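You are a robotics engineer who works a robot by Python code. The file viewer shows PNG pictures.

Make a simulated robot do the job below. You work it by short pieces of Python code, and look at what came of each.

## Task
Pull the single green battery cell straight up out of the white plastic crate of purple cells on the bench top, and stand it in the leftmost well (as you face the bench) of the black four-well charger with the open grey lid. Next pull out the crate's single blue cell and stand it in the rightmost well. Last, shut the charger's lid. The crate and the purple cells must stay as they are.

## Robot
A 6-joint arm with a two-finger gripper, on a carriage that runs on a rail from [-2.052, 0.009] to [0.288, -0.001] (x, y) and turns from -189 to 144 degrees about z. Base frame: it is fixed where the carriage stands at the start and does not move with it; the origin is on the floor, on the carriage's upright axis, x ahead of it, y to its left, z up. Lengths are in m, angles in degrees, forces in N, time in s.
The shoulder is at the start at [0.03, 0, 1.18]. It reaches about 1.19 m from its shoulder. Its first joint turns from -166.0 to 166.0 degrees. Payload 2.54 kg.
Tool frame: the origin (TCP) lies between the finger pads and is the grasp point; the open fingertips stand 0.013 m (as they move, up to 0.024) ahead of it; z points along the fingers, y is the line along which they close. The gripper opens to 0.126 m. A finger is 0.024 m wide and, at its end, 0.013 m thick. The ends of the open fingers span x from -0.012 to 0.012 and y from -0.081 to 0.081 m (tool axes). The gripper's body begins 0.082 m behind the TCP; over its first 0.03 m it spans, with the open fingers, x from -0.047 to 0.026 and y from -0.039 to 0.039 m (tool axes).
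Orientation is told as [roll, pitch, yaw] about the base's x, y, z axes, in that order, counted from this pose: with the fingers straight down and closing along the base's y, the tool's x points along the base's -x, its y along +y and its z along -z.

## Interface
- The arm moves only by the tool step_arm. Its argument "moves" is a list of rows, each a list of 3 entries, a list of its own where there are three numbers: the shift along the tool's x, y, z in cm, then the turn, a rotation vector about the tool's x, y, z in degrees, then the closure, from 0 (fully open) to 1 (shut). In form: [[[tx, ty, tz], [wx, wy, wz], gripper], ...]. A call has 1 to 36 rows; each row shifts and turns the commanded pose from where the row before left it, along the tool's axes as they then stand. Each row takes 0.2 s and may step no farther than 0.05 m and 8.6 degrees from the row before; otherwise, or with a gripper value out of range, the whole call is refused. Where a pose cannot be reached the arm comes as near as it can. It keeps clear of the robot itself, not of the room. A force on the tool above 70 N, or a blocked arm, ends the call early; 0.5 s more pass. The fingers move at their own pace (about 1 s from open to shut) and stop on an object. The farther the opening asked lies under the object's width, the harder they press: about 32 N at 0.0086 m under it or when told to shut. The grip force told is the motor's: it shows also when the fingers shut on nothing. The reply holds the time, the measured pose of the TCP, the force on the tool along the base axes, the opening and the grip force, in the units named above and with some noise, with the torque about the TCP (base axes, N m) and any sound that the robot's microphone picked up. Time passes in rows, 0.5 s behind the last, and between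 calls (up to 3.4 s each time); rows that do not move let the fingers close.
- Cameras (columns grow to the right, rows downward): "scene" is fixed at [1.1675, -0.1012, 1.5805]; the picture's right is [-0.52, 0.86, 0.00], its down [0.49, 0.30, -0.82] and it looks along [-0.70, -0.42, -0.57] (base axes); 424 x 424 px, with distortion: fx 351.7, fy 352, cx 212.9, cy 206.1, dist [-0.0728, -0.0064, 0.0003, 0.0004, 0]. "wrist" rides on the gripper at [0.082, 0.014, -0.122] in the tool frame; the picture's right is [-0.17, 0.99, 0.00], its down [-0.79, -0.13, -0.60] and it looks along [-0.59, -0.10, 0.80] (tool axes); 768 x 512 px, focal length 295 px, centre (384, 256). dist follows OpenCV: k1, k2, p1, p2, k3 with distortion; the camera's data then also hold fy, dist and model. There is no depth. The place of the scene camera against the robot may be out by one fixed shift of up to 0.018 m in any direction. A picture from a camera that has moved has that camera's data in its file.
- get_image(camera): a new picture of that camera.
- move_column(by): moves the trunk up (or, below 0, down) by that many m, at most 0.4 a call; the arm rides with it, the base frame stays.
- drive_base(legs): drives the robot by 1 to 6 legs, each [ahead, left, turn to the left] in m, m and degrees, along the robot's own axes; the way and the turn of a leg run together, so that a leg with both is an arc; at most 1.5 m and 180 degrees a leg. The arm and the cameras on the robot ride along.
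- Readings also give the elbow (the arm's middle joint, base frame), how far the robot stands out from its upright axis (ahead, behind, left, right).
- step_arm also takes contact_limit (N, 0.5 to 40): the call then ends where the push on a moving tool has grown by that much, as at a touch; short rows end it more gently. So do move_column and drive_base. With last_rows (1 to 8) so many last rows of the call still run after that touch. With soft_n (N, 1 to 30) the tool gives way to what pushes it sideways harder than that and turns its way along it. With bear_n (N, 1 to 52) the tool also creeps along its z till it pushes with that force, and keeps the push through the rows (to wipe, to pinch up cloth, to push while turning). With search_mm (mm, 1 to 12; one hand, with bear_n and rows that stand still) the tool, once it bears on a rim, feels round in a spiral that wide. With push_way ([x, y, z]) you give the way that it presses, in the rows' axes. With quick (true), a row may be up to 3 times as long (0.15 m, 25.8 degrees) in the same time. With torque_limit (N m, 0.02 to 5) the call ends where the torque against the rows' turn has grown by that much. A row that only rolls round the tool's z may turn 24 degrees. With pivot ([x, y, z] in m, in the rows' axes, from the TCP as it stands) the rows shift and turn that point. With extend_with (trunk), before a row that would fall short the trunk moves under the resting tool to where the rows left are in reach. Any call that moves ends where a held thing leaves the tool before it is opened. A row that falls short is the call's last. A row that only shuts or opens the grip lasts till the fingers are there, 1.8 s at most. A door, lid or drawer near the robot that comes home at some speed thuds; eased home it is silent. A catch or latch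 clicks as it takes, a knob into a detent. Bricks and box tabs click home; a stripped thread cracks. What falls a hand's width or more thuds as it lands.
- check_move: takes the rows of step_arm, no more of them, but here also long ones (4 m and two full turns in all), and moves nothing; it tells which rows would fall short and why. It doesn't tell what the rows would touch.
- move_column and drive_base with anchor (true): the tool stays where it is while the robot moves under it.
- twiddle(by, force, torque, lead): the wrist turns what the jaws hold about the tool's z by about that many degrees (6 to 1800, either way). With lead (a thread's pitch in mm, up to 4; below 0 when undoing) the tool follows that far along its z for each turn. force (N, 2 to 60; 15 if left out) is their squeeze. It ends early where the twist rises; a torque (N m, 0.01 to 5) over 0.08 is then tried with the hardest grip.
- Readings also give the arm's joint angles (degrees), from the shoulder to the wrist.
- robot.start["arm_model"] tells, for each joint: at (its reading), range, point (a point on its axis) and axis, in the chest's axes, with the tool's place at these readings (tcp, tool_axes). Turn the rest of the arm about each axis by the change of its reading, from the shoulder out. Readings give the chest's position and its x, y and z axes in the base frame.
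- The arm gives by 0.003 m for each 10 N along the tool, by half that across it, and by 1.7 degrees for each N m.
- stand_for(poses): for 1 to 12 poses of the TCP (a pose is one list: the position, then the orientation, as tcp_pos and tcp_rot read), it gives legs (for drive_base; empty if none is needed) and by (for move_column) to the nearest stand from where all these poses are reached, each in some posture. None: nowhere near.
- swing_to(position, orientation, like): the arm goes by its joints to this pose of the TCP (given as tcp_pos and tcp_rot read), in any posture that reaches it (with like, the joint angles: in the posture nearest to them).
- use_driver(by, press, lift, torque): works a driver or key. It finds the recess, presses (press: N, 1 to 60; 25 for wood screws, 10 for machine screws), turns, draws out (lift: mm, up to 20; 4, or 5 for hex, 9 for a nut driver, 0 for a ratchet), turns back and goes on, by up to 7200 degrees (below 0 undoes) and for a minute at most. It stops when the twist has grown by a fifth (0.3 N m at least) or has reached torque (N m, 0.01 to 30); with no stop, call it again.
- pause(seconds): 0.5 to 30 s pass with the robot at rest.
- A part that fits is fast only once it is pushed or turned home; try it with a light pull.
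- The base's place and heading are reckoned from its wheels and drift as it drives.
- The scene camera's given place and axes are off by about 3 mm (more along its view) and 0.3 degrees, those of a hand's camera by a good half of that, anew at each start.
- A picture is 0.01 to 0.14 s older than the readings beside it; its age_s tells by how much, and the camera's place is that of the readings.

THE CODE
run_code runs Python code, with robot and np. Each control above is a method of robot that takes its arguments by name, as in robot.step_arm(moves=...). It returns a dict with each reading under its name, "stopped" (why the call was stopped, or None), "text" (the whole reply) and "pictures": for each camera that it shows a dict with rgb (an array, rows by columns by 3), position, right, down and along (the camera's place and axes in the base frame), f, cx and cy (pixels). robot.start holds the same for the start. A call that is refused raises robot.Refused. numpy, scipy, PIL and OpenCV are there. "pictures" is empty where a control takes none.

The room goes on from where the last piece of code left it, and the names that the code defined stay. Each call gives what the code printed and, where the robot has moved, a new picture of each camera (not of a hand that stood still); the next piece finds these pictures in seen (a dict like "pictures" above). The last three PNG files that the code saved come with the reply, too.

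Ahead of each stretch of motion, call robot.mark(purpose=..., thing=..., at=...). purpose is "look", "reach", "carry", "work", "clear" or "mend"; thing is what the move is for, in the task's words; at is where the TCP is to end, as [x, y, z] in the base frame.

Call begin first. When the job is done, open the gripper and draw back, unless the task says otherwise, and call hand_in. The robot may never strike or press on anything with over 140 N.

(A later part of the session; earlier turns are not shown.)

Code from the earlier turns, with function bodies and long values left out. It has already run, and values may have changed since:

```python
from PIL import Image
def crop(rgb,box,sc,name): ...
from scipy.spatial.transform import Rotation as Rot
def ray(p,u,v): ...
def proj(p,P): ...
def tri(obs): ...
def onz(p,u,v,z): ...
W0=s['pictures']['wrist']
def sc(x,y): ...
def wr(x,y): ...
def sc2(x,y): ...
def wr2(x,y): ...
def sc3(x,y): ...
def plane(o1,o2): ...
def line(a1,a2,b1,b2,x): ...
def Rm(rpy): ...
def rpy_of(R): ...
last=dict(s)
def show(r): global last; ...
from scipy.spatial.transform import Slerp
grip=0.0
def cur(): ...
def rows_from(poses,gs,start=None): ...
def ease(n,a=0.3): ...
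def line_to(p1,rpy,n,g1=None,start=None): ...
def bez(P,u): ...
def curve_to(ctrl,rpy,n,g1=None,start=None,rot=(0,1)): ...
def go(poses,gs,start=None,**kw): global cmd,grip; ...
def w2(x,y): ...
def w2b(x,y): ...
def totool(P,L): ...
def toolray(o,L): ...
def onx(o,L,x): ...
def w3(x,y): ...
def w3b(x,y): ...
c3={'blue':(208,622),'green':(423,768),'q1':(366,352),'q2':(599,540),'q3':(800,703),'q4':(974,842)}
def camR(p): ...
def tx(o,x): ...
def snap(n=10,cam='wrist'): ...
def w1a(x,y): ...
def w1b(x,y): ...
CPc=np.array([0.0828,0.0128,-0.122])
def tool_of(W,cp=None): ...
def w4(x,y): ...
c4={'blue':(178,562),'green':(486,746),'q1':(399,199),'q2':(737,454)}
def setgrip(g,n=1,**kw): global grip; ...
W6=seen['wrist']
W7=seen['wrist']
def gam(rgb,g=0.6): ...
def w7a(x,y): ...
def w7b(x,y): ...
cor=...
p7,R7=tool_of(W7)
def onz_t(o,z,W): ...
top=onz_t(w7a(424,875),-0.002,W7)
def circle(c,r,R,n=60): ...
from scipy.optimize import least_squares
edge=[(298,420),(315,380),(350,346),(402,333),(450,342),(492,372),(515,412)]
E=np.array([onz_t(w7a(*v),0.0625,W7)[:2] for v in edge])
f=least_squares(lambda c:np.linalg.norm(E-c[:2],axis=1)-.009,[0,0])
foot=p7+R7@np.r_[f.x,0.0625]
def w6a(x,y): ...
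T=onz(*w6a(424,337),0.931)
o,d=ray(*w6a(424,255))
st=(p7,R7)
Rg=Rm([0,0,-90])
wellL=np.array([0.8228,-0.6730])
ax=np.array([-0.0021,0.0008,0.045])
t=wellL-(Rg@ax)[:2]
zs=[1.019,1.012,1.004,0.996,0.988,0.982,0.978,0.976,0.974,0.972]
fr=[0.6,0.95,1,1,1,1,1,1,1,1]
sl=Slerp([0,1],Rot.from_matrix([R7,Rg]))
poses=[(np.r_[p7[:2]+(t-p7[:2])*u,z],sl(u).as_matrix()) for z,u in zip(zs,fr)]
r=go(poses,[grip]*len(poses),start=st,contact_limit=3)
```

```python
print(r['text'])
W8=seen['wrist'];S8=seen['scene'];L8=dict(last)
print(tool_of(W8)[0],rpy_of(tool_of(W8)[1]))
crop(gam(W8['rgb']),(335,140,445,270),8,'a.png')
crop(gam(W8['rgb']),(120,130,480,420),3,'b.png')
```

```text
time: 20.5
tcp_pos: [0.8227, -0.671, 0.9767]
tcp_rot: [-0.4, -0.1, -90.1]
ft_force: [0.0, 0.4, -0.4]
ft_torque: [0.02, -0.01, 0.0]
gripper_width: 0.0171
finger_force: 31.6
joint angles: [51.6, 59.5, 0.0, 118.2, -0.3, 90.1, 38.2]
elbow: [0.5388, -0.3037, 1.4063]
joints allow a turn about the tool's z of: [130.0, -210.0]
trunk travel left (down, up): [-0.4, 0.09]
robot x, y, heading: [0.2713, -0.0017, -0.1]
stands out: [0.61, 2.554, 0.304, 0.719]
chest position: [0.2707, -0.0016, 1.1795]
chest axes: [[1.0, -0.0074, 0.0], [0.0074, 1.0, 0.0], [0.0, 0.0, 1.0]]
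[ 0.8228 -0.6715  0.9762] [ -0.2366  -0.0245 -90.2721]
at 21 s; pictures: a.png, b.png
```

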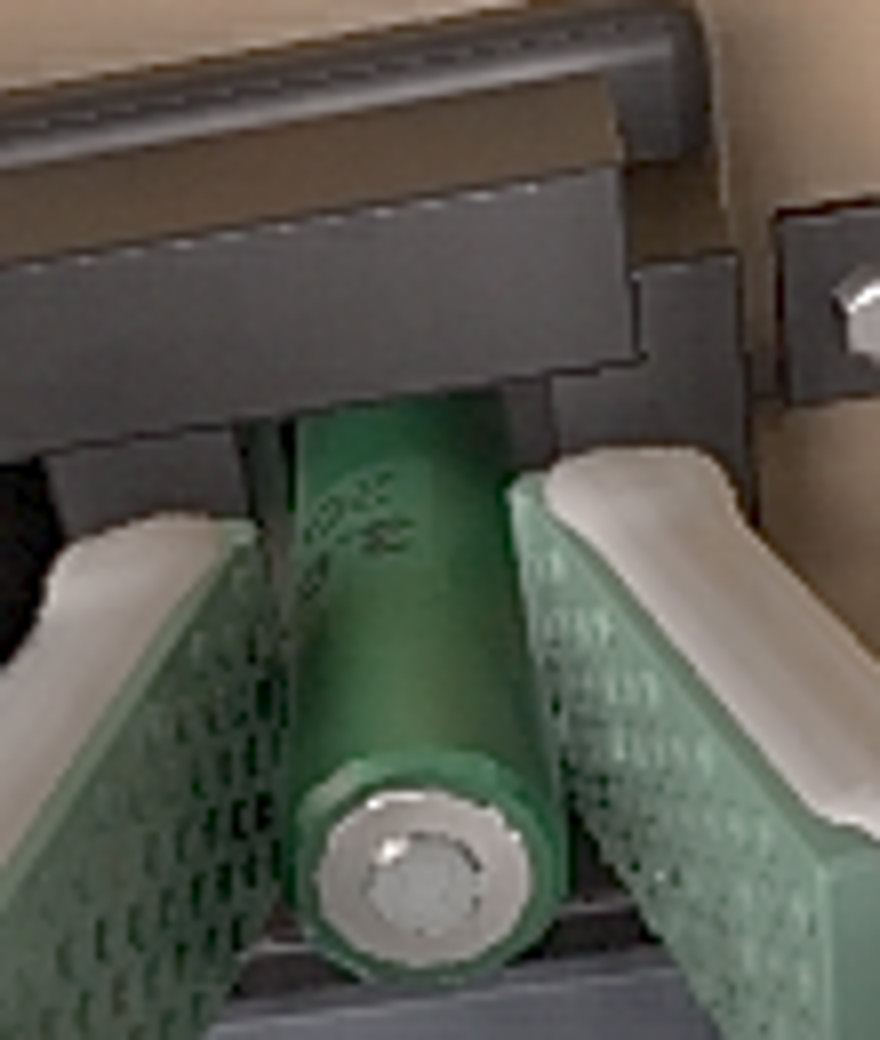

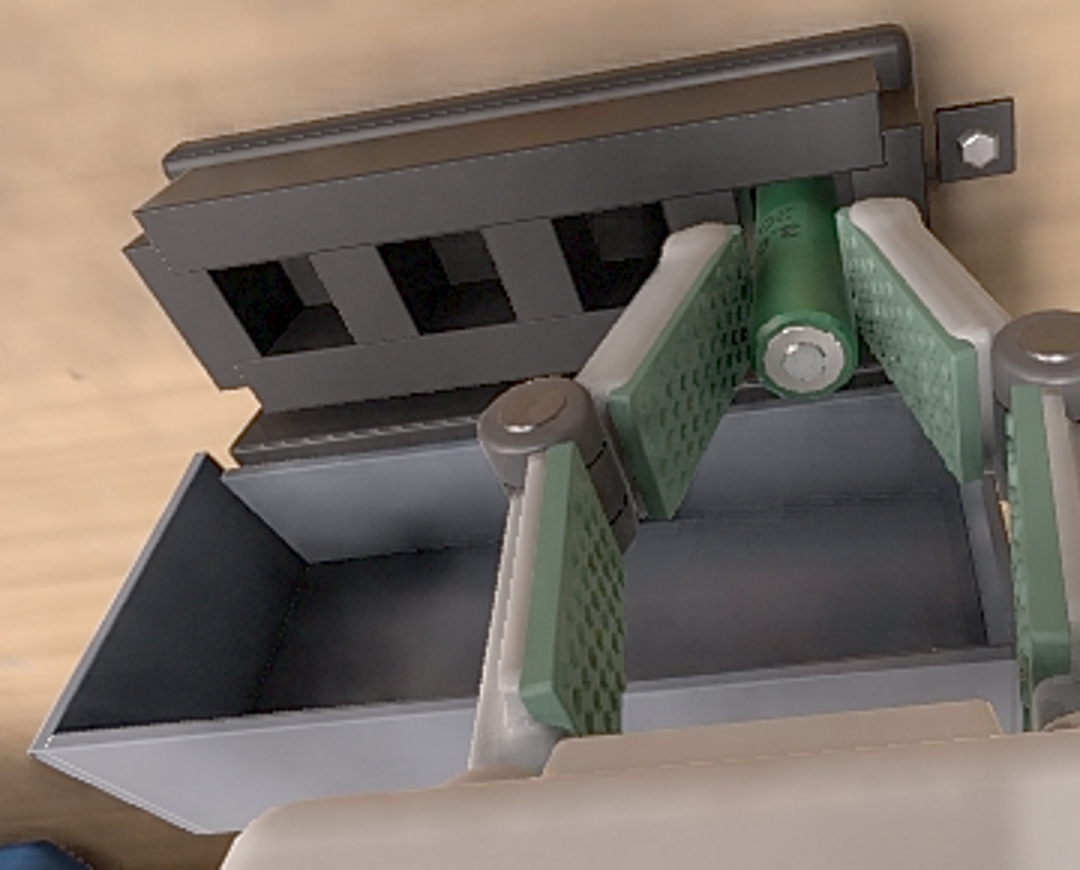

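```python
r=robot.step_arm(moves=[[[0,0,0.12],[0,0,0],grip]]*5,contact_limit=2.5);show(r);print(r['text'][:400])
```

```text
{'stopped': "stopped in row 3: the force on the tool changed by as much as was asked; the commanded pose now lies on the row's line, as far along as the tool got", 'tcp_pos': [0.8215, -0.6711, 0.9753], 'tcp_rot': [-0.4, -0.2, -90.1], 'ft_force': [0.2, 0.4, -0.4], 'ft_torque': [0.0, -0.01, -0.02], 'gripper_width': 0.0171, 'finger_force': 31.2, 'joint angles': [51.6, 59.5, 0.0, 118.2, -0.3, 90.1, 38.2]}
time: 21.6
tcp_pos: [0.8215, -0.6711, 0.9753]
tcp_rot: [-0.4, -0.2, -90.1]
ft_force: [0.2, 0.4, -0.4]
ft_torque: [0.0, -0.01, -0.02]
gripper_width: 0.0171
finger_force: 31.2
joint angles: [51.6, 59.5, 0.0, 118.2, -0.3, 90.1, 38.2]
elbow: [0.5396, -0.3066, 1.4074]
joints allow a turn about the tool's z of: [130.0, -210.0]
trunk travel left (down, up): [-0.4, 0.09]
robot x, y, heading: [0.2713, -0.0
at 22 s; pictures: scene, wrist
```

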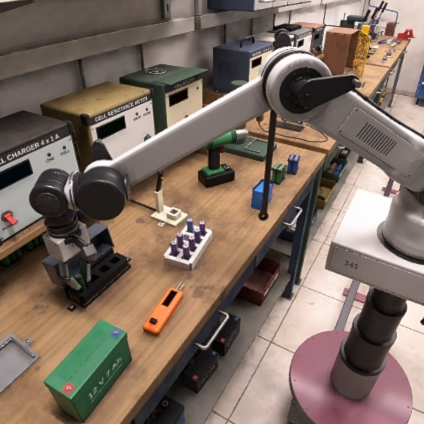

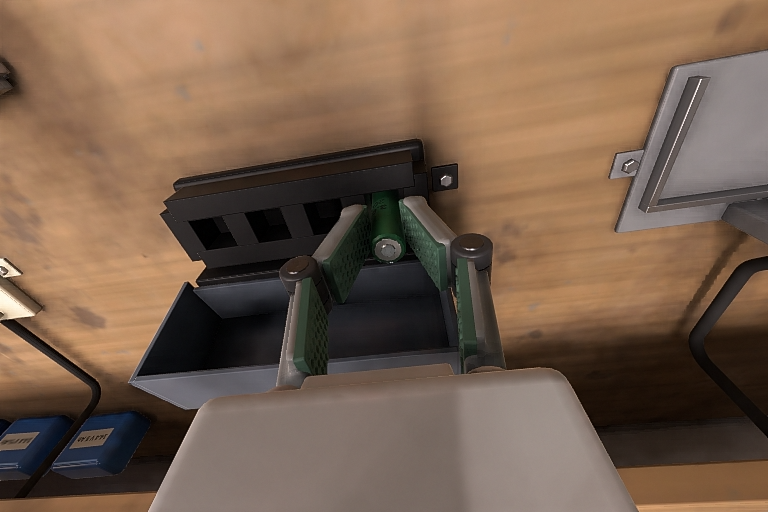

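```python
W9=seen['wrist'];st=tool_of(W9);print(st[0]);zplace=st[0][2]
tgt=st[0]+[0,0.002,0.042]
robot.mark(purpose='clear',thing='green battery cell',at=[float(x) for x in tgt])
rows=[[[0,0,0],[0,0,0],0.745]];grip=0.745
poses,gs=line_to(tgt,st[1],4,start=st)
r=robot.step_arm(moves=rows+rows_from(poses,gs,st));show(r)
W10=r['pictures']['wrist'] if r['pictures'] else robot.get_image(camera='wrist')['pictures']['wrist']
crop(gam(W10['rgb']),(175,110,465,380),4,'a.png')
st=tool_of(W10)
robot.mark(purpose='reach',thing='blue cell',at=[0.4953,-0.574,0.966])
poses,gs=curve_to([[0.80,-0.655,1.06],[0.52,-0.578,1.06],[0.4953,-0.573,1.015]],[0,0,-90],13,start=st)
r=go(poses,gs,start=st)
```

```text
[ 0.8237 -0.6718  0.9749]
{'stopped': None, 'tcp_pos': [0.8217, -0.6692, 1.0168], 'tcp_rot': [0.1, 0.2, -90.2], 'ft_force': [-0.6, -0.3, -0.7], 'ft_torque': [0.02, -0.01, 0.03], 'gripper_width': 0.0308, 'finger_force': 0.0, 'joint angles': [51.7, 56.5, 0.0, 115.0, 0.2, 90.1, 38.1]}
{'stopped': None, 'tcp_pos': [0.4922, -0.5723, 1.0164], 'tcp_rot': [-0.2, 0.2, -89.6], 'ft_force': [0.6, 0.4, -0.2], 'ft_torque': [0.05, -0.02, -0.04], 'gripper_width': 0.0308, 'finger_force': 0.0, 'joint angles': [71.0, 31.1, 0.0, 138.6, -0.2, 90.2, 18.3]}
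at 26 s; pictures: scene, wrist, a.png
```

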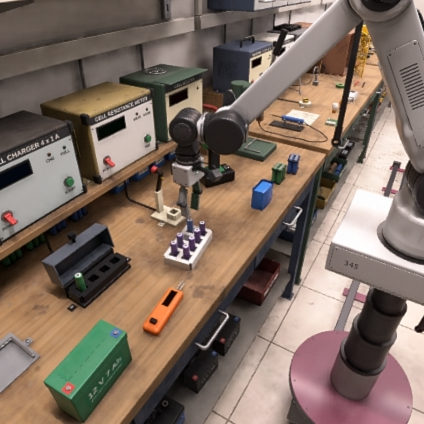

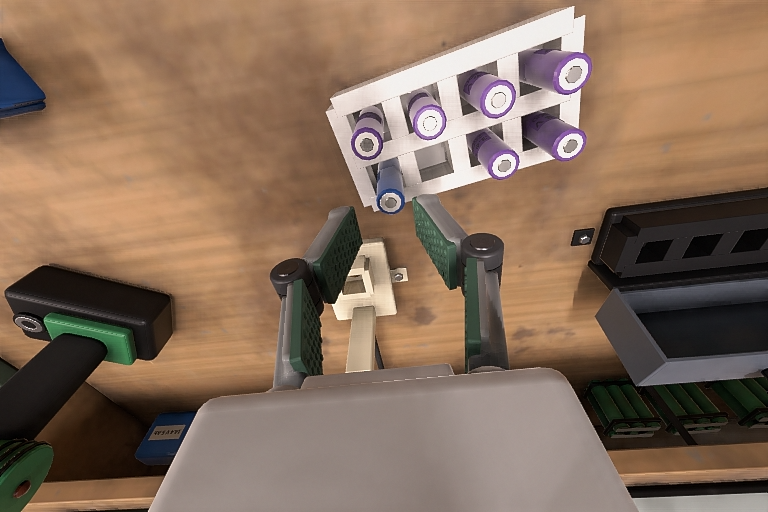

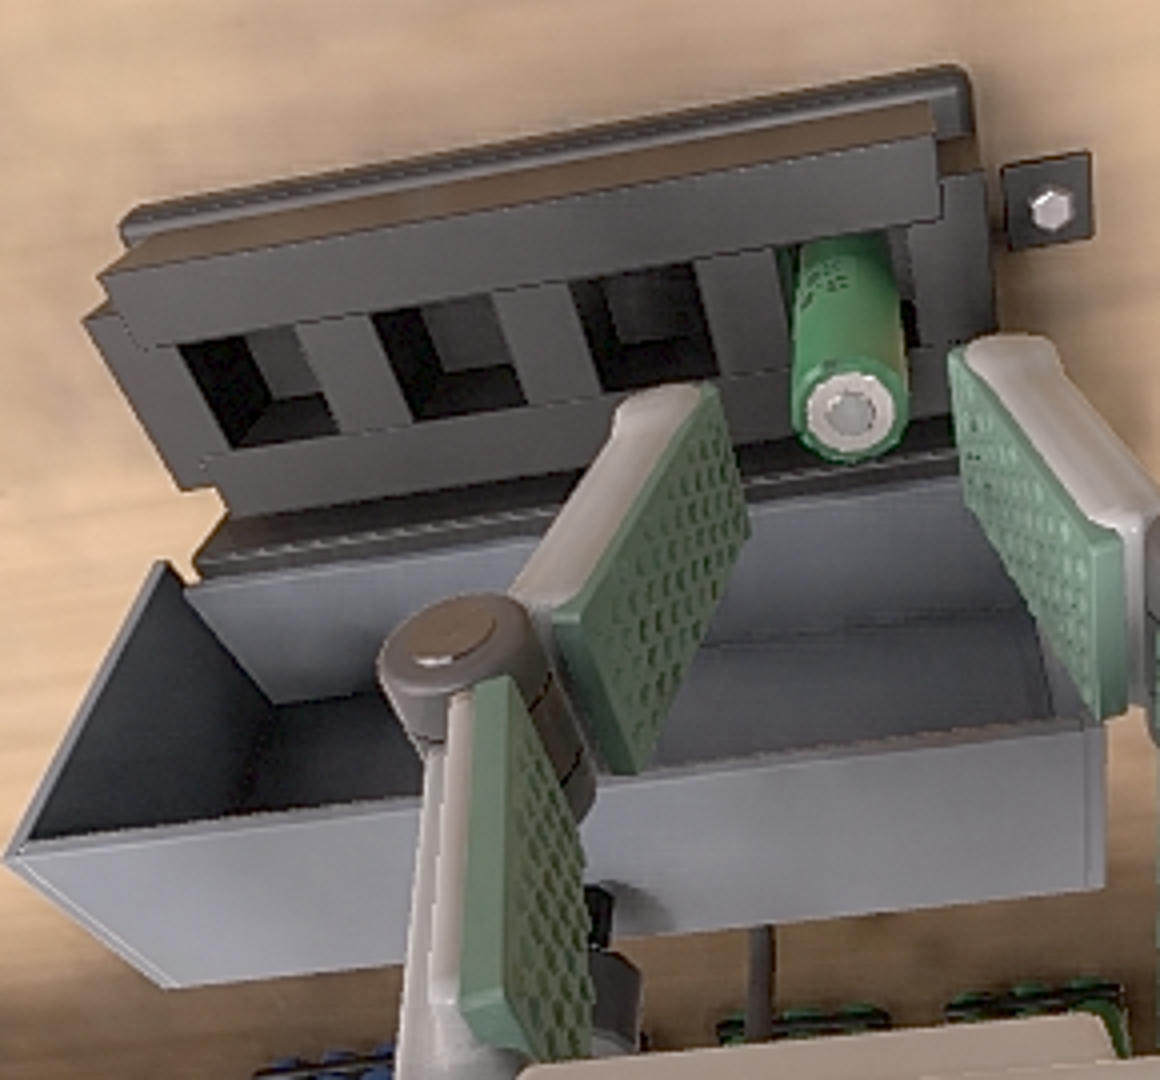

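```python
W11=seen['wrist'];L11=dict(last);print(tool_of(W11)[0],rpy_of(tool_of(W11)[1]))
crop(W11['rgb'],(320,110,460,250),7,'a.png')
crop(gam(W11['rgb']),(560,170,768,512),3,'b.png')
```

```text
[ 0.4934 -0.5735  1.0169] [ -0.1642   0.0811 -89.6766]
at 26 s; pictures: a.png, b.png
```

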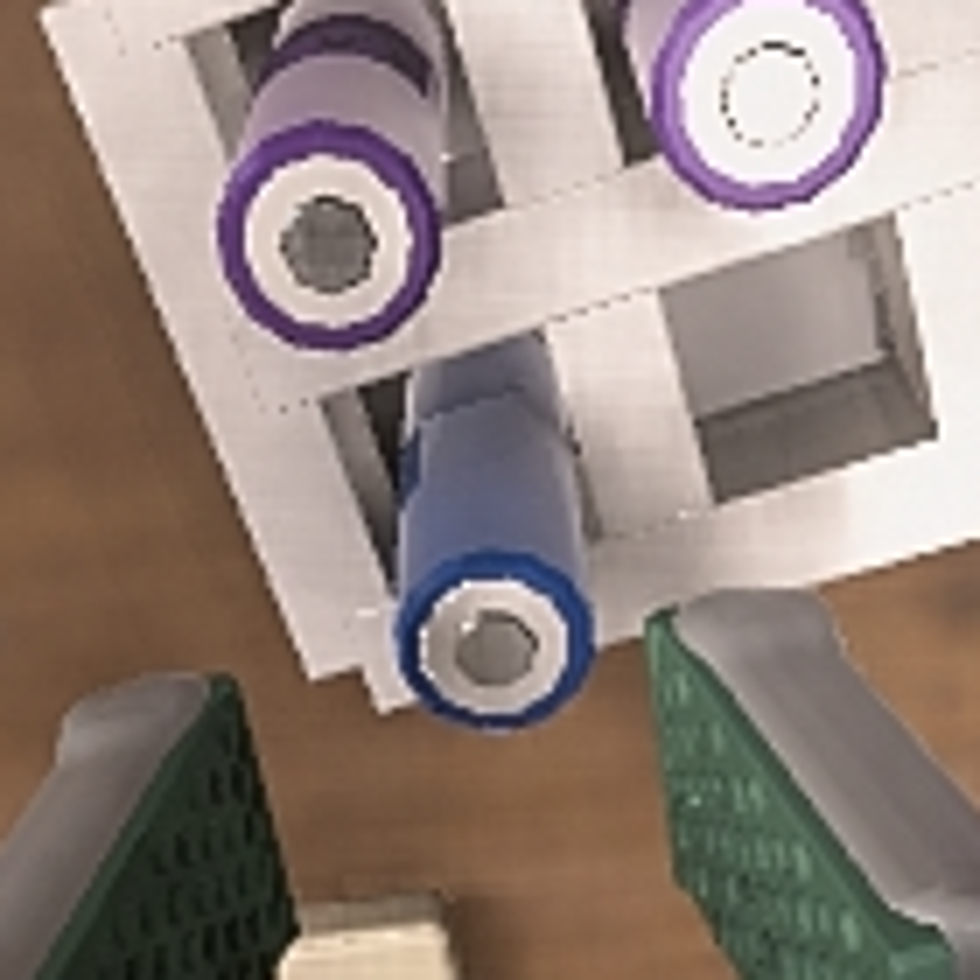

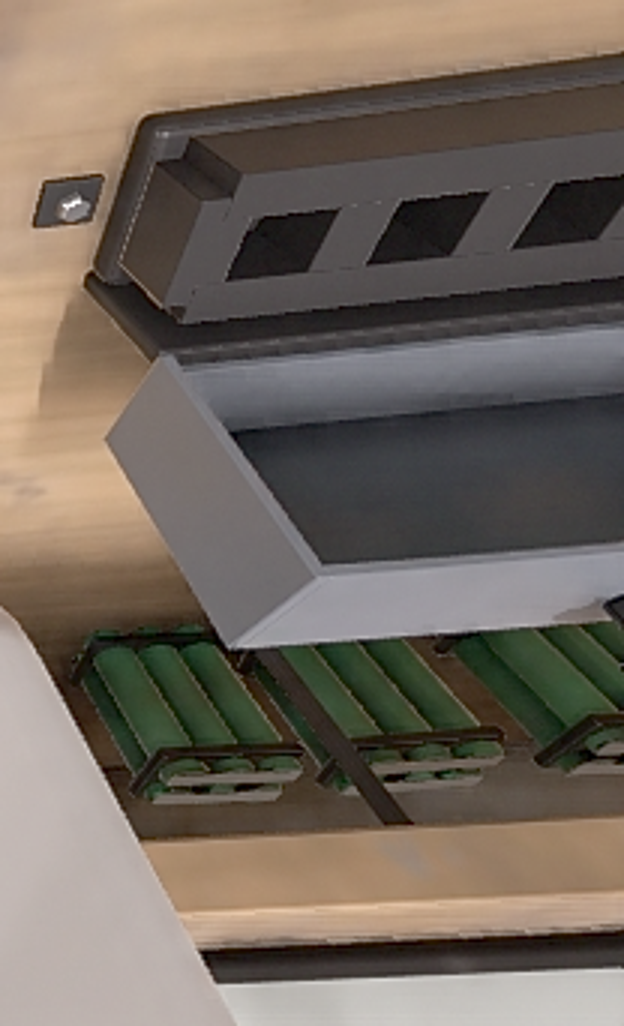

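```python
def w11(x,y): return (W11,320+x/7-.5,110+y/7-.5)
B=onz(*w11(495,646),0.9695);print(B,tri([w11(495,646),w4(*c4['blue']),w3(*c3['blue'])]))
p,R=tool_of(W11);pc,_=tool_of(W11,CPc);off=R.T@(B-pc);print(off)
tgt=p+R@off+np.array([0,0,-0.004]);print(tgt)
st=(p,R)
poses,gs=curve_to([[tgt[0],tgt[1],p[2]-0.006],[tgt[0],tgt[1],p[2]-0.012],tgt],[0,0,-90],6,grip,start=st)
robot.mark(purpose='reach',thing='blue cell',at=[float(x) for x in tgt])
r=go(poses,gs,start=st,contact_limit=5)
W12=r['pictures']['wrist'];print(tool_of(W12)[0]);crop(W12['rgb'],(290,100,500,310),5,'a.png')
```

```text
[ 0.497  -0.5745  0.9695] (array([ 0.4966, -0.5759,  0.9657]), [0.0005, 0.0001, 0.0005])
[-0.0003  0.0025  0.0474]
[ 0.4958 -0.5737  0.9655]
{'stopped': None, 'tcp_pos': [0.4977, -0.5718, 0.9662], 'tcp_rot': [-0.3, 0.1, -90.2], 'ft_force': [-0.2, -0.3, 0.0], 'ft_torque': [0.0, -0.03, 0.0], 'gripper_width': 0.0308, 'finger_force': 0.1, 'joint angles': [70.6, 36.5, 0.0, 144.7, -0.2, 90.2, 19.2]}
Traceback (most recent call last):
  File "code32", line 10, in <module>
    W12=r['pictures']['wrist'];print(tool_of(W12)[0]);crop(W12['rgb'],(290,100,500,310),5,'a.png')
        ~~~~~~~~~~~~~^^^^^^^^^
KeyError: 'wrist'
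at 29 s; pictures: scene, wrist
```

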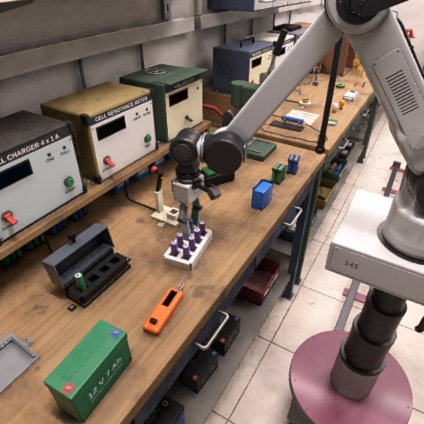

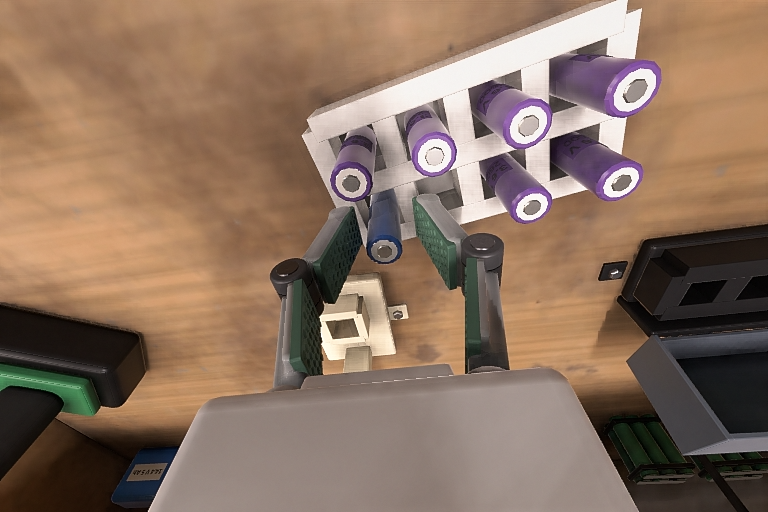

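```python
W12=seen['wrist'];print(tool_of(W12)[0],rpy_of(tool_of(W12)[1]));crop(W12['rgb'],(290,100,500,310),5,'a.png')
pc,R=tool_of(W12,CPc);print(R.T@(onz(W12,383.7,251.3,0.969)-pc))
```

```text
[ 0.4979 -0.5725  0.966 ] [ -0.1675   0.2248 -90.1864]
[-0.0018 -0.0018 -0.003 ]
at 29 s; pictures: a.png
```

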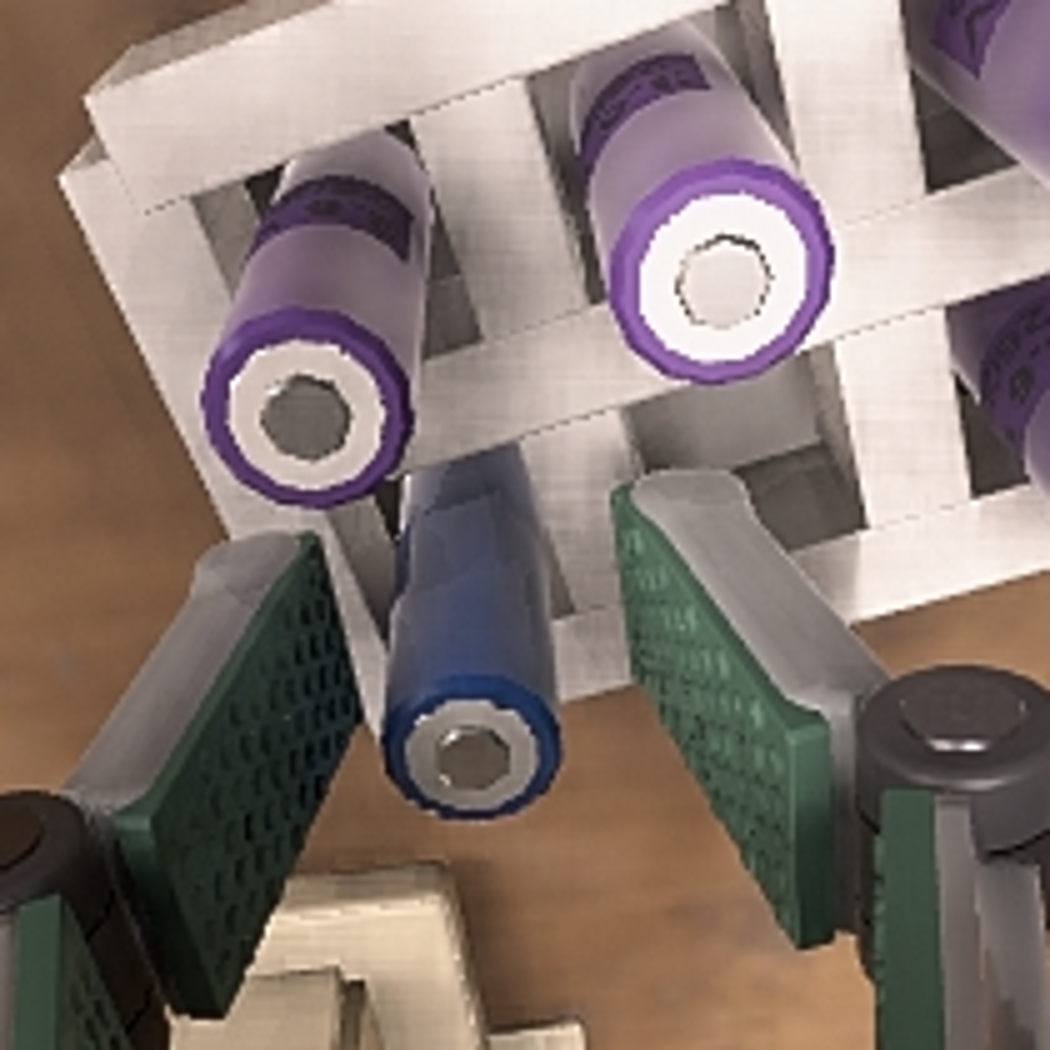

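```python
r=robot.step_arm(moves=[[[-0.08,-0.15,0],[0,0,0],0.78],[[0,0,0],[0,0,0],0.93]]);grip=0.93;show(r)
```

```text
{'stopped': None, 'tcp_pos': [0.4966, -0.5746, 0.9667], 'tcp_rot': [-0.2, -0.1, -90.2], 'ft_force': [1.4, 0.6, -0.1], 'ft_torque': [0.0, 0.0, 0.02], 'gripper_width': 0.0169, 'finger_force': 31.8, 'joint angles': [70.8, 36.6, 0.0, 144.8, -0.1, 89.9, 19.1]}
at 30 s; pictures: scene, wrist
```

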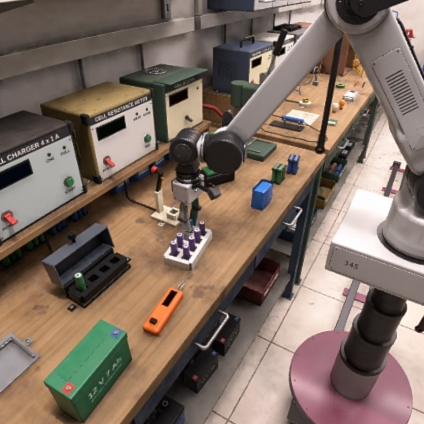

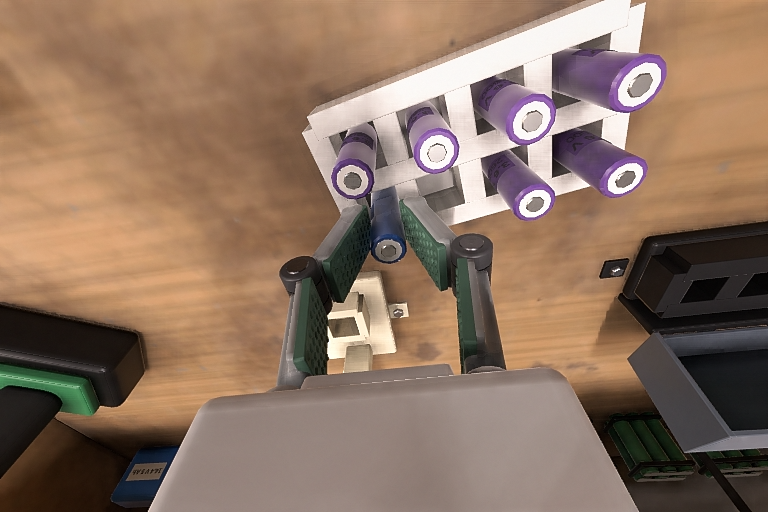

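```python
W13=seen['wrist'];st=tool_of(W13);st=((st[0]+np.array(last['tcp_pos']))/2,st[1]);print(st[0])
robot.mark(purpose='carry',thing='blue cell',at=[0.7087,-0.670,0.975])
p0=st[0];Rg=Rm([0,0,-90])
up=[(p0+[0,0,dz],st[1]) for dz in(0.003,0.010,0.022,0.038,0.055,0.072)]
top=up[-1]
ctrl=[top[0],top[0]+[0,0,0.035],[0.68,-0.655,1.075],[0.7087,-0.670,1.05],[0.7087,-0.670,1.022]]
us=np.linspace(0,1,400);C=np.array([bez(ctrl,u) for u in us]);Lc=np.r_[0,np.cumsum(np.linalg.norm(np.diff(C,axis=0),axis=1))];Lc/=Lc[-1]
v=np.array([1.8,2.2,2.7,3.1,3.3,3.3,3.1,2.6,2.0,1.4,0.8,0.4]);e=np.cumsum(v)/v.sum()
sl=Slerp([0,1],Rot.from_matrix([st[1],Rg]))
poses=up+[(np.array([np.interp(u,Lc,C[:,i]) for i in range(3)]),sl(min(u,1)).as_matrix()) for u in e]
print(np.array([x[0] for x in poses]))
r=go(poses,[grip]*len(poses),start=st)
```

```text
[ 0.4962 -0.5744  0.9664]
[[ 0.4962 -0.5744  0.9694]
 [ 0.4962 -0.5744  0.9764]
 [ 0.4962 -0.5744  0.9884]
 [ 0.4962 -0.5744  1.0044]
 [ 0.4962 -0.5744  1.0214]
 [ 0.4962 -0.5744  1.0384]
 [ 0.5063 -0.5788  1.0507]
 [ 0.5247 -0.5869  1.0574]
 [ 0.5482 -0.5973  1.0617]
 [ 0.5755 -0.6095  1.0641]
 [ 0.6046 -0.6224  1.0644]
 [ 0.6337 -0.6355  1.0625]
 [ 0.6607 -0.6477  1.0583]
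 [ 0.6827 -0.6577  1.0518]
 [ 0.6983 -0.665   1.0431]
 [ 0.7064 -0.6689  1.0332]
 [ 0.7085 -0.6699  1.0259]
 [ 0.7087 -0.67    1.022 ]]
{'stopped': None, 'tcp_pos': [0.7088, -0.6692, 1.0217], 'tcp_rot': [-0.2, -0.1, -90.2], 'ft_force': [-0.7, -0.1, -0.5], 'ft_torque': [0.02, -0.01, 0.0], 'gripper_width': 0.0169, 'finger_force': 31.2, 'joint angles': [58.2, 48.2, 0.0, 122.5, -0.2, 89.9, 31.6]}
at 34 s; pictures: scene, wrist
```

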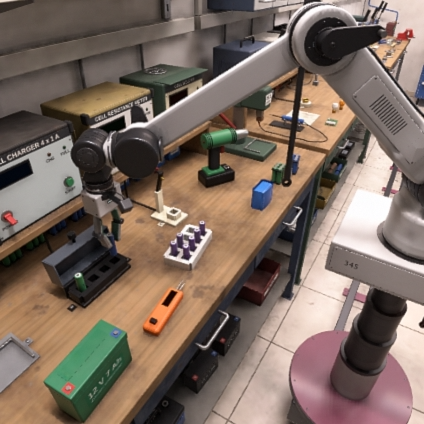

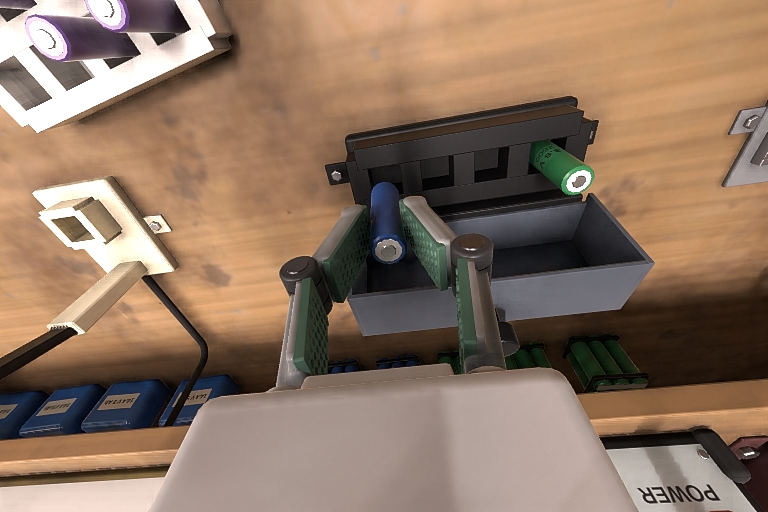

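```python
W14=seen['wrist'];S14=seen['scene'];print(tool_of(W14)[0],rpy_of(tool_of(W14)[1]))
crop(gam(W14['rgb']),(335,140,465,270),8,'a.png')
crop(gam(W14['rgb']),(320,85,768,512),2.5,'b.png')
```

```text
[ 0.7086 -0.6711  1.0201] [ -0.0529  -0.2266 -90.1475]
at 34 s; pictures: a.png, b.png
```

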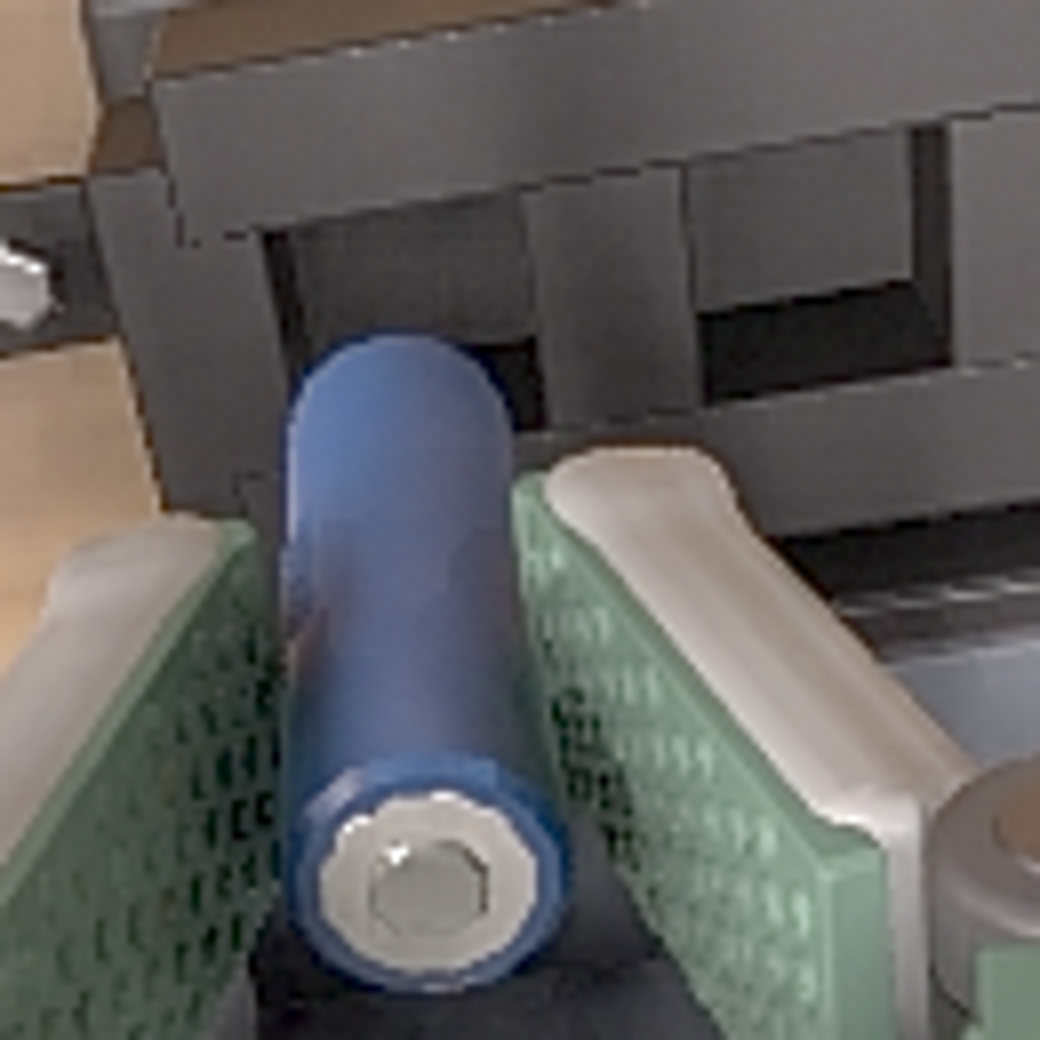

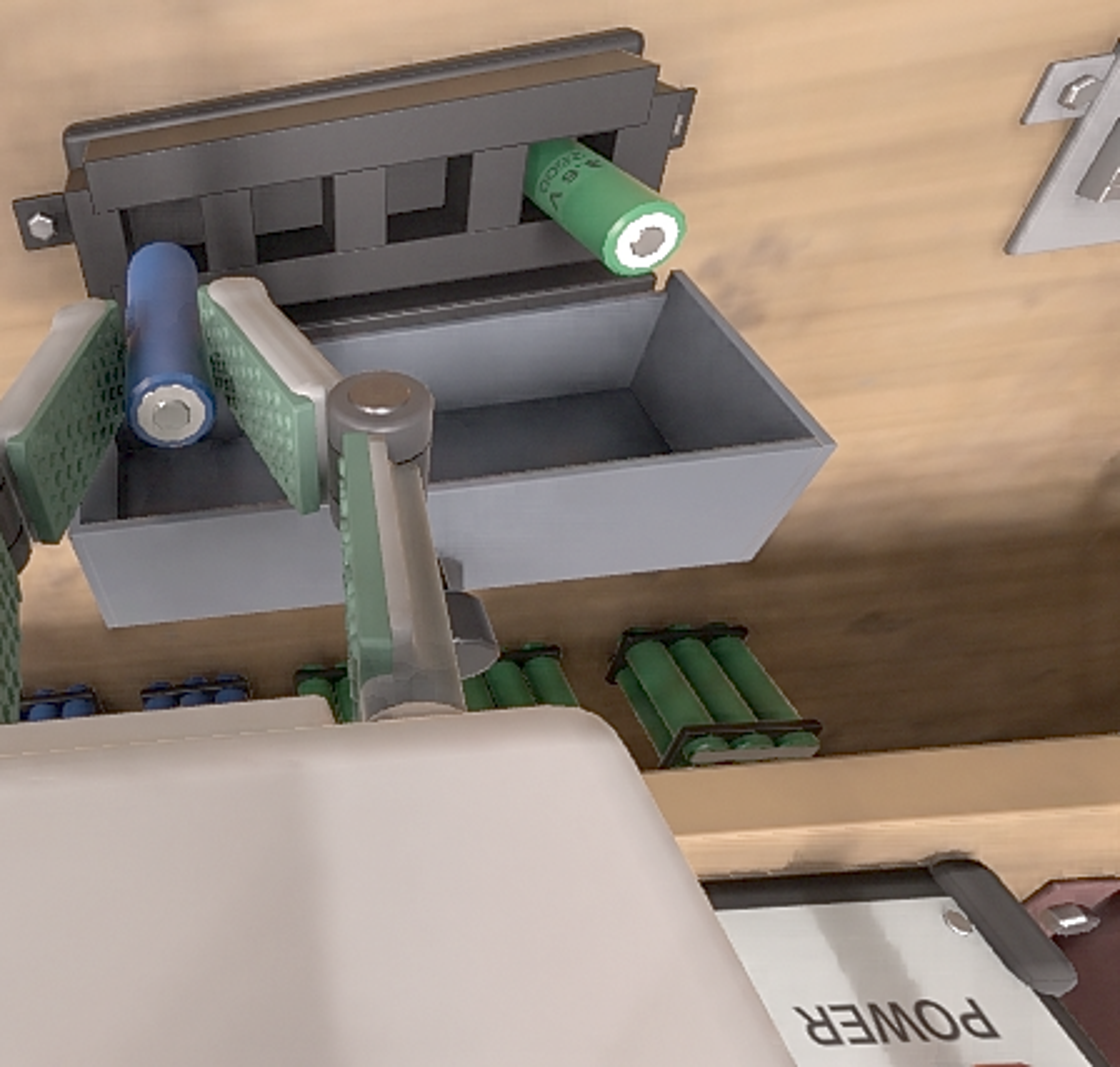

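```python
def w14a(x,y): return (W14,335+x/8-.5,140+y/8-.5)
def w14b(x,y): return (W14,320+x/2.5-.5,85+y/2.5-.5)
P=np.array([onz(*w14a(*v),0.9335) for v in[(260,232),(522,191),(546,428)]]);print(P,(P[0]+P[2])/2)
P3=np.array([onz(*w14a(*v),0.9335) for v in[(683,165),(947,122),(952,367),(703,406)]]);print(P3,P3.mean(0))
p14,R14=tool_of(W14)
top=onz_t(w14a(428,884),-0.003,W14)
edge=[(288,425),(305,380),(345,346),(398,334),(445,343),(488,374),(509,415)]
E=np.array([onz_t(w14a(*v),0.0615,W14)[:2] for v in edge])
f=least_squares(lambda c:np.linalg.norm(E-c[:2],axis=1)-.0091,[0,0]);print('top',top,'foot',f.x,f.fun)
print(p14+R14@top,p14+R14@np.r_[f.x,.0615])
```

```text
[[ 0.6974 -0.6629  0.9335]
 [ 0.7212 -0.6632  0.9335]
 [ 0.7204 -0.6862  0.9335]] [ 0.7089 -0.6746  0.9335]
[[ 0.7357 -0.6633  0.9335]
 [ 0.7589 -0.6634  0.9335]
 [ 0.7586 -0.6865  0.9335]
 [ 0.7353 -0.6865  0.9335]] [ 0.7471 -0.675   0.9335]
top [-0.0021  0.0017 -0.003 ] foot [-0.0017 -0.0001] [ 0.0002  0.0001 -0.     -0.0001 -0.0001  0.0001  0.0003]
[ 0.7102 -0.6733  1.0231] [ 0.7084 -0.6731  0.9586]
at 34 s; pictures: none, as the robot has not moved
```

```python
st=(p14,R14)
dz=[0.004,0.011,0.019,0.027,0.034,0.040,0.043,0.045,0.0465,0.048,0.0492,0.0504,0.0516,0.0528,0.054]
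fr=[0.6,1]+[1]*13
poses=[(p14+np.array([0.0002*u,-0.0015*u,-z]),R14) for z,u in zip(dz,fr)]
r=go(poses,[grip]*len(poses),start=st,contact_limit=2.5)
```

```text
{'stopped': "stopped in row 12: the force on the tool changed by as much as was asked; the commanded pose now lies on the row's line, as far along as the tool got", 'tcp_pos': [0.7082, -0.6692, 0.9742], 'tcp_rot': [-0.2, -0.1, -90.2], 'ft_force': [0.1, 0.6, 1.1], 'ft_torque': [0.01, -0.03, 0.02], 'gripper_width': 0.0169, 'finger_force': 31.6, 'joint angles': [58.2, 51.7, 0.0, 126.7, -0.1, 89.9, 31.6]}
at 37 s; pictures: scene, wrist
```

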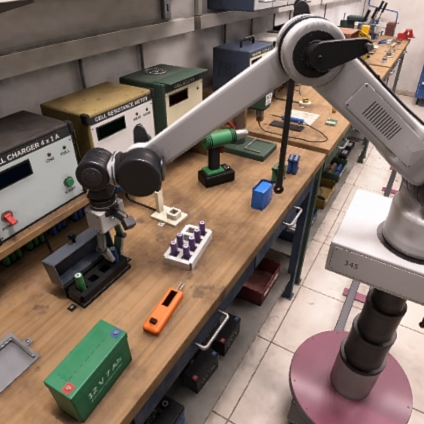

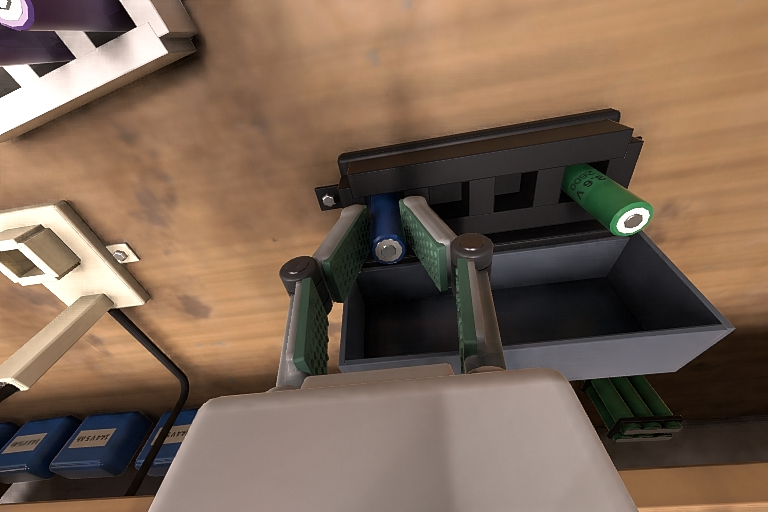

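```python
W15=seen['wrist'];S15=seen['scene'];print(tool_of(W15)[0])
def w10b(x,y): return (W10,175+x/4-.5,110+y/4-.5)
def w8b(x,y): return (W8,120+x/3-.5,130+y/3-.5)
def w11b(x,y): return (W11,560+x/3-.5,170+y/3-.5)
LP={}
for k,o in {
'R front edge':[w7b(39,815),w10b(4,859),w14b(70,536),w11b(320,574),w2b(457,659),w8b(28,749)],
'R back edge':[w7b(192,943),w10b(165,989),w14b(108,627),w11b(229,648),w2b(350,708),w8b(196,833)],
'L front edge':[w7b(1106,710),w10b(1104,727),w14b(836,446)],
'L back edge':[w7b(1106,846),w10b(1104,887),w14b(751,561)],
'R hinge corner':[w7b(188,529),w10b(160,561),w11b(162,353),w8b(201,453),w2b(491,466)],
'R rear top':[w11b(106,439),w2b(399,519)],
'L hinge corner':[w14b(680,270),w1b(447,862)],
}.items():
    LP[k],e=tri(o);print(k,LP[k],e)
crop(gam(W14['rgb'],.5),(470,290,550,380),10,'a.png')
crop(gam(W10['rgb'],.5),(300,310,380,400),10,'b.png')
crop(gam(W0['rgb'],.5),(60,310,130,370),12,'c.png')
```

```text
[ 0.7096 -0.6709  0.9737]
R front edge [ 0.6779 -0.7123  1.0115] [0.0009, 0.0008, 0.0016, 0.0014, 0.0017, 0.0012]
R back edge [ 0.6772 -0.7585  1.004 ] [0.0014, 0.0009, 0.001, 0.0009, 0.0012, 0.0009]
L front edge [ 0.8537 -0.7144  1.0126] [0.0015, 0.0015, 0.0]
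L back edge [ 0.8538 -0.7597  1.004 ] [0.0015, 0.0008, 0.0012]
R hinge corner [ 0.6779 -0.7013  0.9439] [0.0011, 0.0005, 0.0015, 0.0007, 0.002]
R rear top [ 0.677  -0.7462  0.9377] [0.0011, 0.0011]
L hinge corner [ 0.8506 -0.7008  0.9474] [0.0017, 0.0017]
at 37 s; pictures: a.png, b.png, c.png
```

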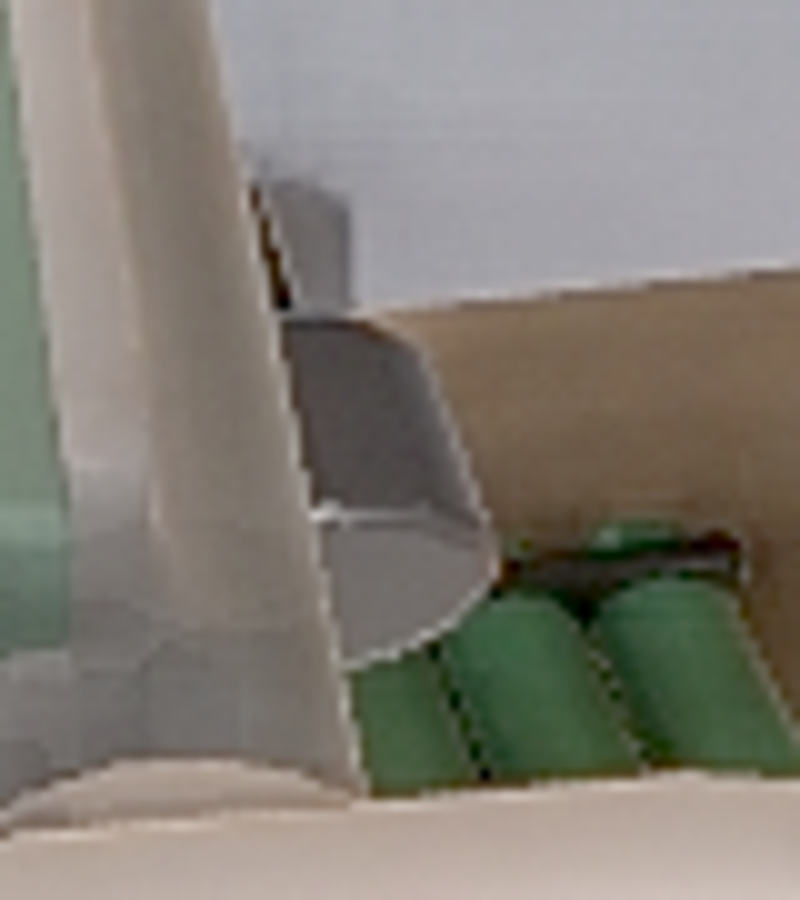

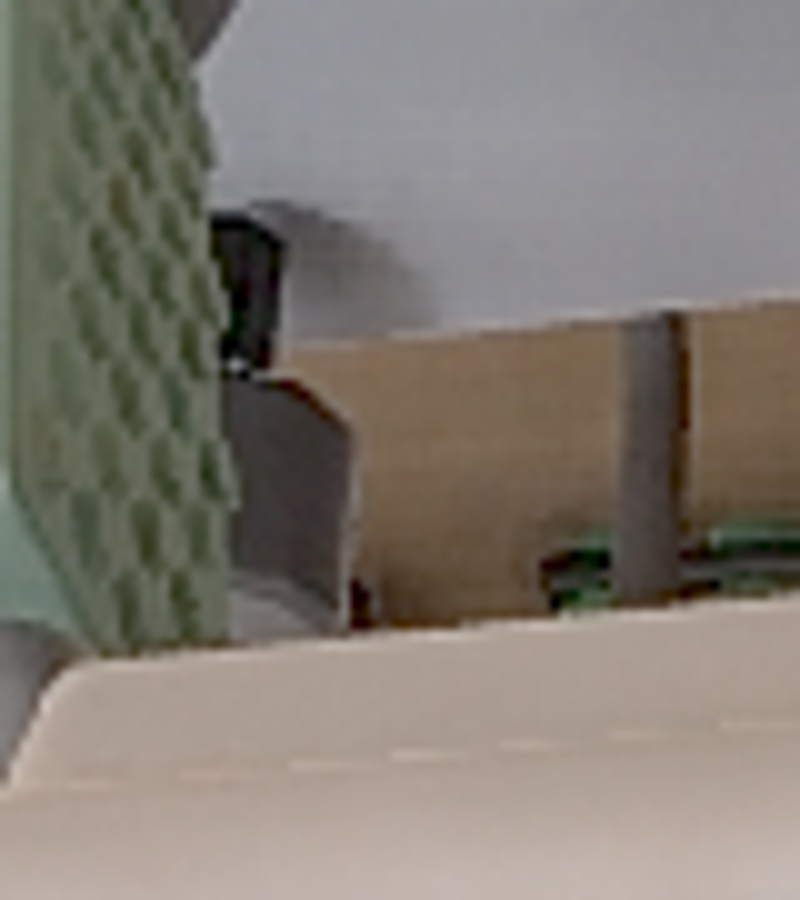

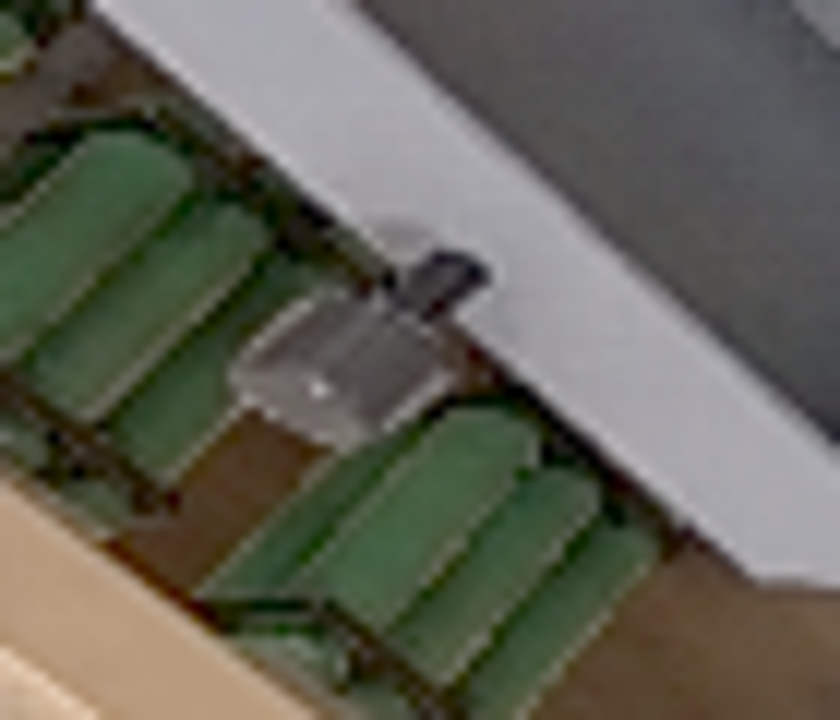

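```python
from PIL import ImageDraw
def overlay(W,curves,box,scl,name,g=0.55):
    im=Image.fromarray(gam(W['rgb'],g)).crop(box);im=im.resize((int(im.width*scl),int(im.height*scl)),Image.BICUBIC);d=ImageDraw.Draw(im)
    for C,col in curves:
        uv=(proj(W,C)+.5-np.array(box[:2]))*scl;d.line([tuple(x) for x in uv],fill=col,width=1)
    if name: im.save(name)
    return im
a0=np.radians(9.4);nk=np.array([0,-np.sin(a0),np.cos(a0)]);tk=np.array([0,-np.cos(a0),-np.sin(a0)])
Rk=np.c_[[1,0,0],tk,nk]
def knob(base,h1=0.014,h2=0.027,r=0.009,rs=0.004):
    return [(circle(base,rs,Rk),'red'),(circle(base+nk*h1,r,Rk),'yellow'),(circle(base+nk*h2,r,Rk),'cyan')]
kb=np.array([0.7657,-0.7135,1.012])+tk*0.034
print(kb)
ims=[overlay(W,knob(kb),b,6,None) for W,b in[(W14,(470,290,550,380)),(W10,(300,310,380,400)),(W7,(300,300,380,390)),(W11,(688,330,768,420)),(W0,(55,300,135,390))]]
M=Image.new('RGB',(480*3,540*2))
for i,im in enumerate(ims): M.paste(im,(480*(i%3),540*(i//3)))
M.save('a.png')
# shelf lower and upper front edges
print('lower',line(w14b(645,771),w14b(1118,735),(W15,620,470),(W15,767,462),0.8),line(w14b(645,771),w14b(1118,735),w11b(140,842),w11b(622,815),0.8))
print('upper',line(w14b(678,838),w14b(1118,806),w11b(180,913),w11b(622,893),0.8))
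crop(gam(W15['rgb']),(540,300,768,512),4,'b.png')
```

```text
[ 0.7657 -0.747   1.0064]
lower [ 0.8    -0.8147  1.0314] [ 0.8    -0.8173  1.0302]
upper [ 0.8    -0.8211  1.0474]
at 37 s; pictures: a.png, b.png
```

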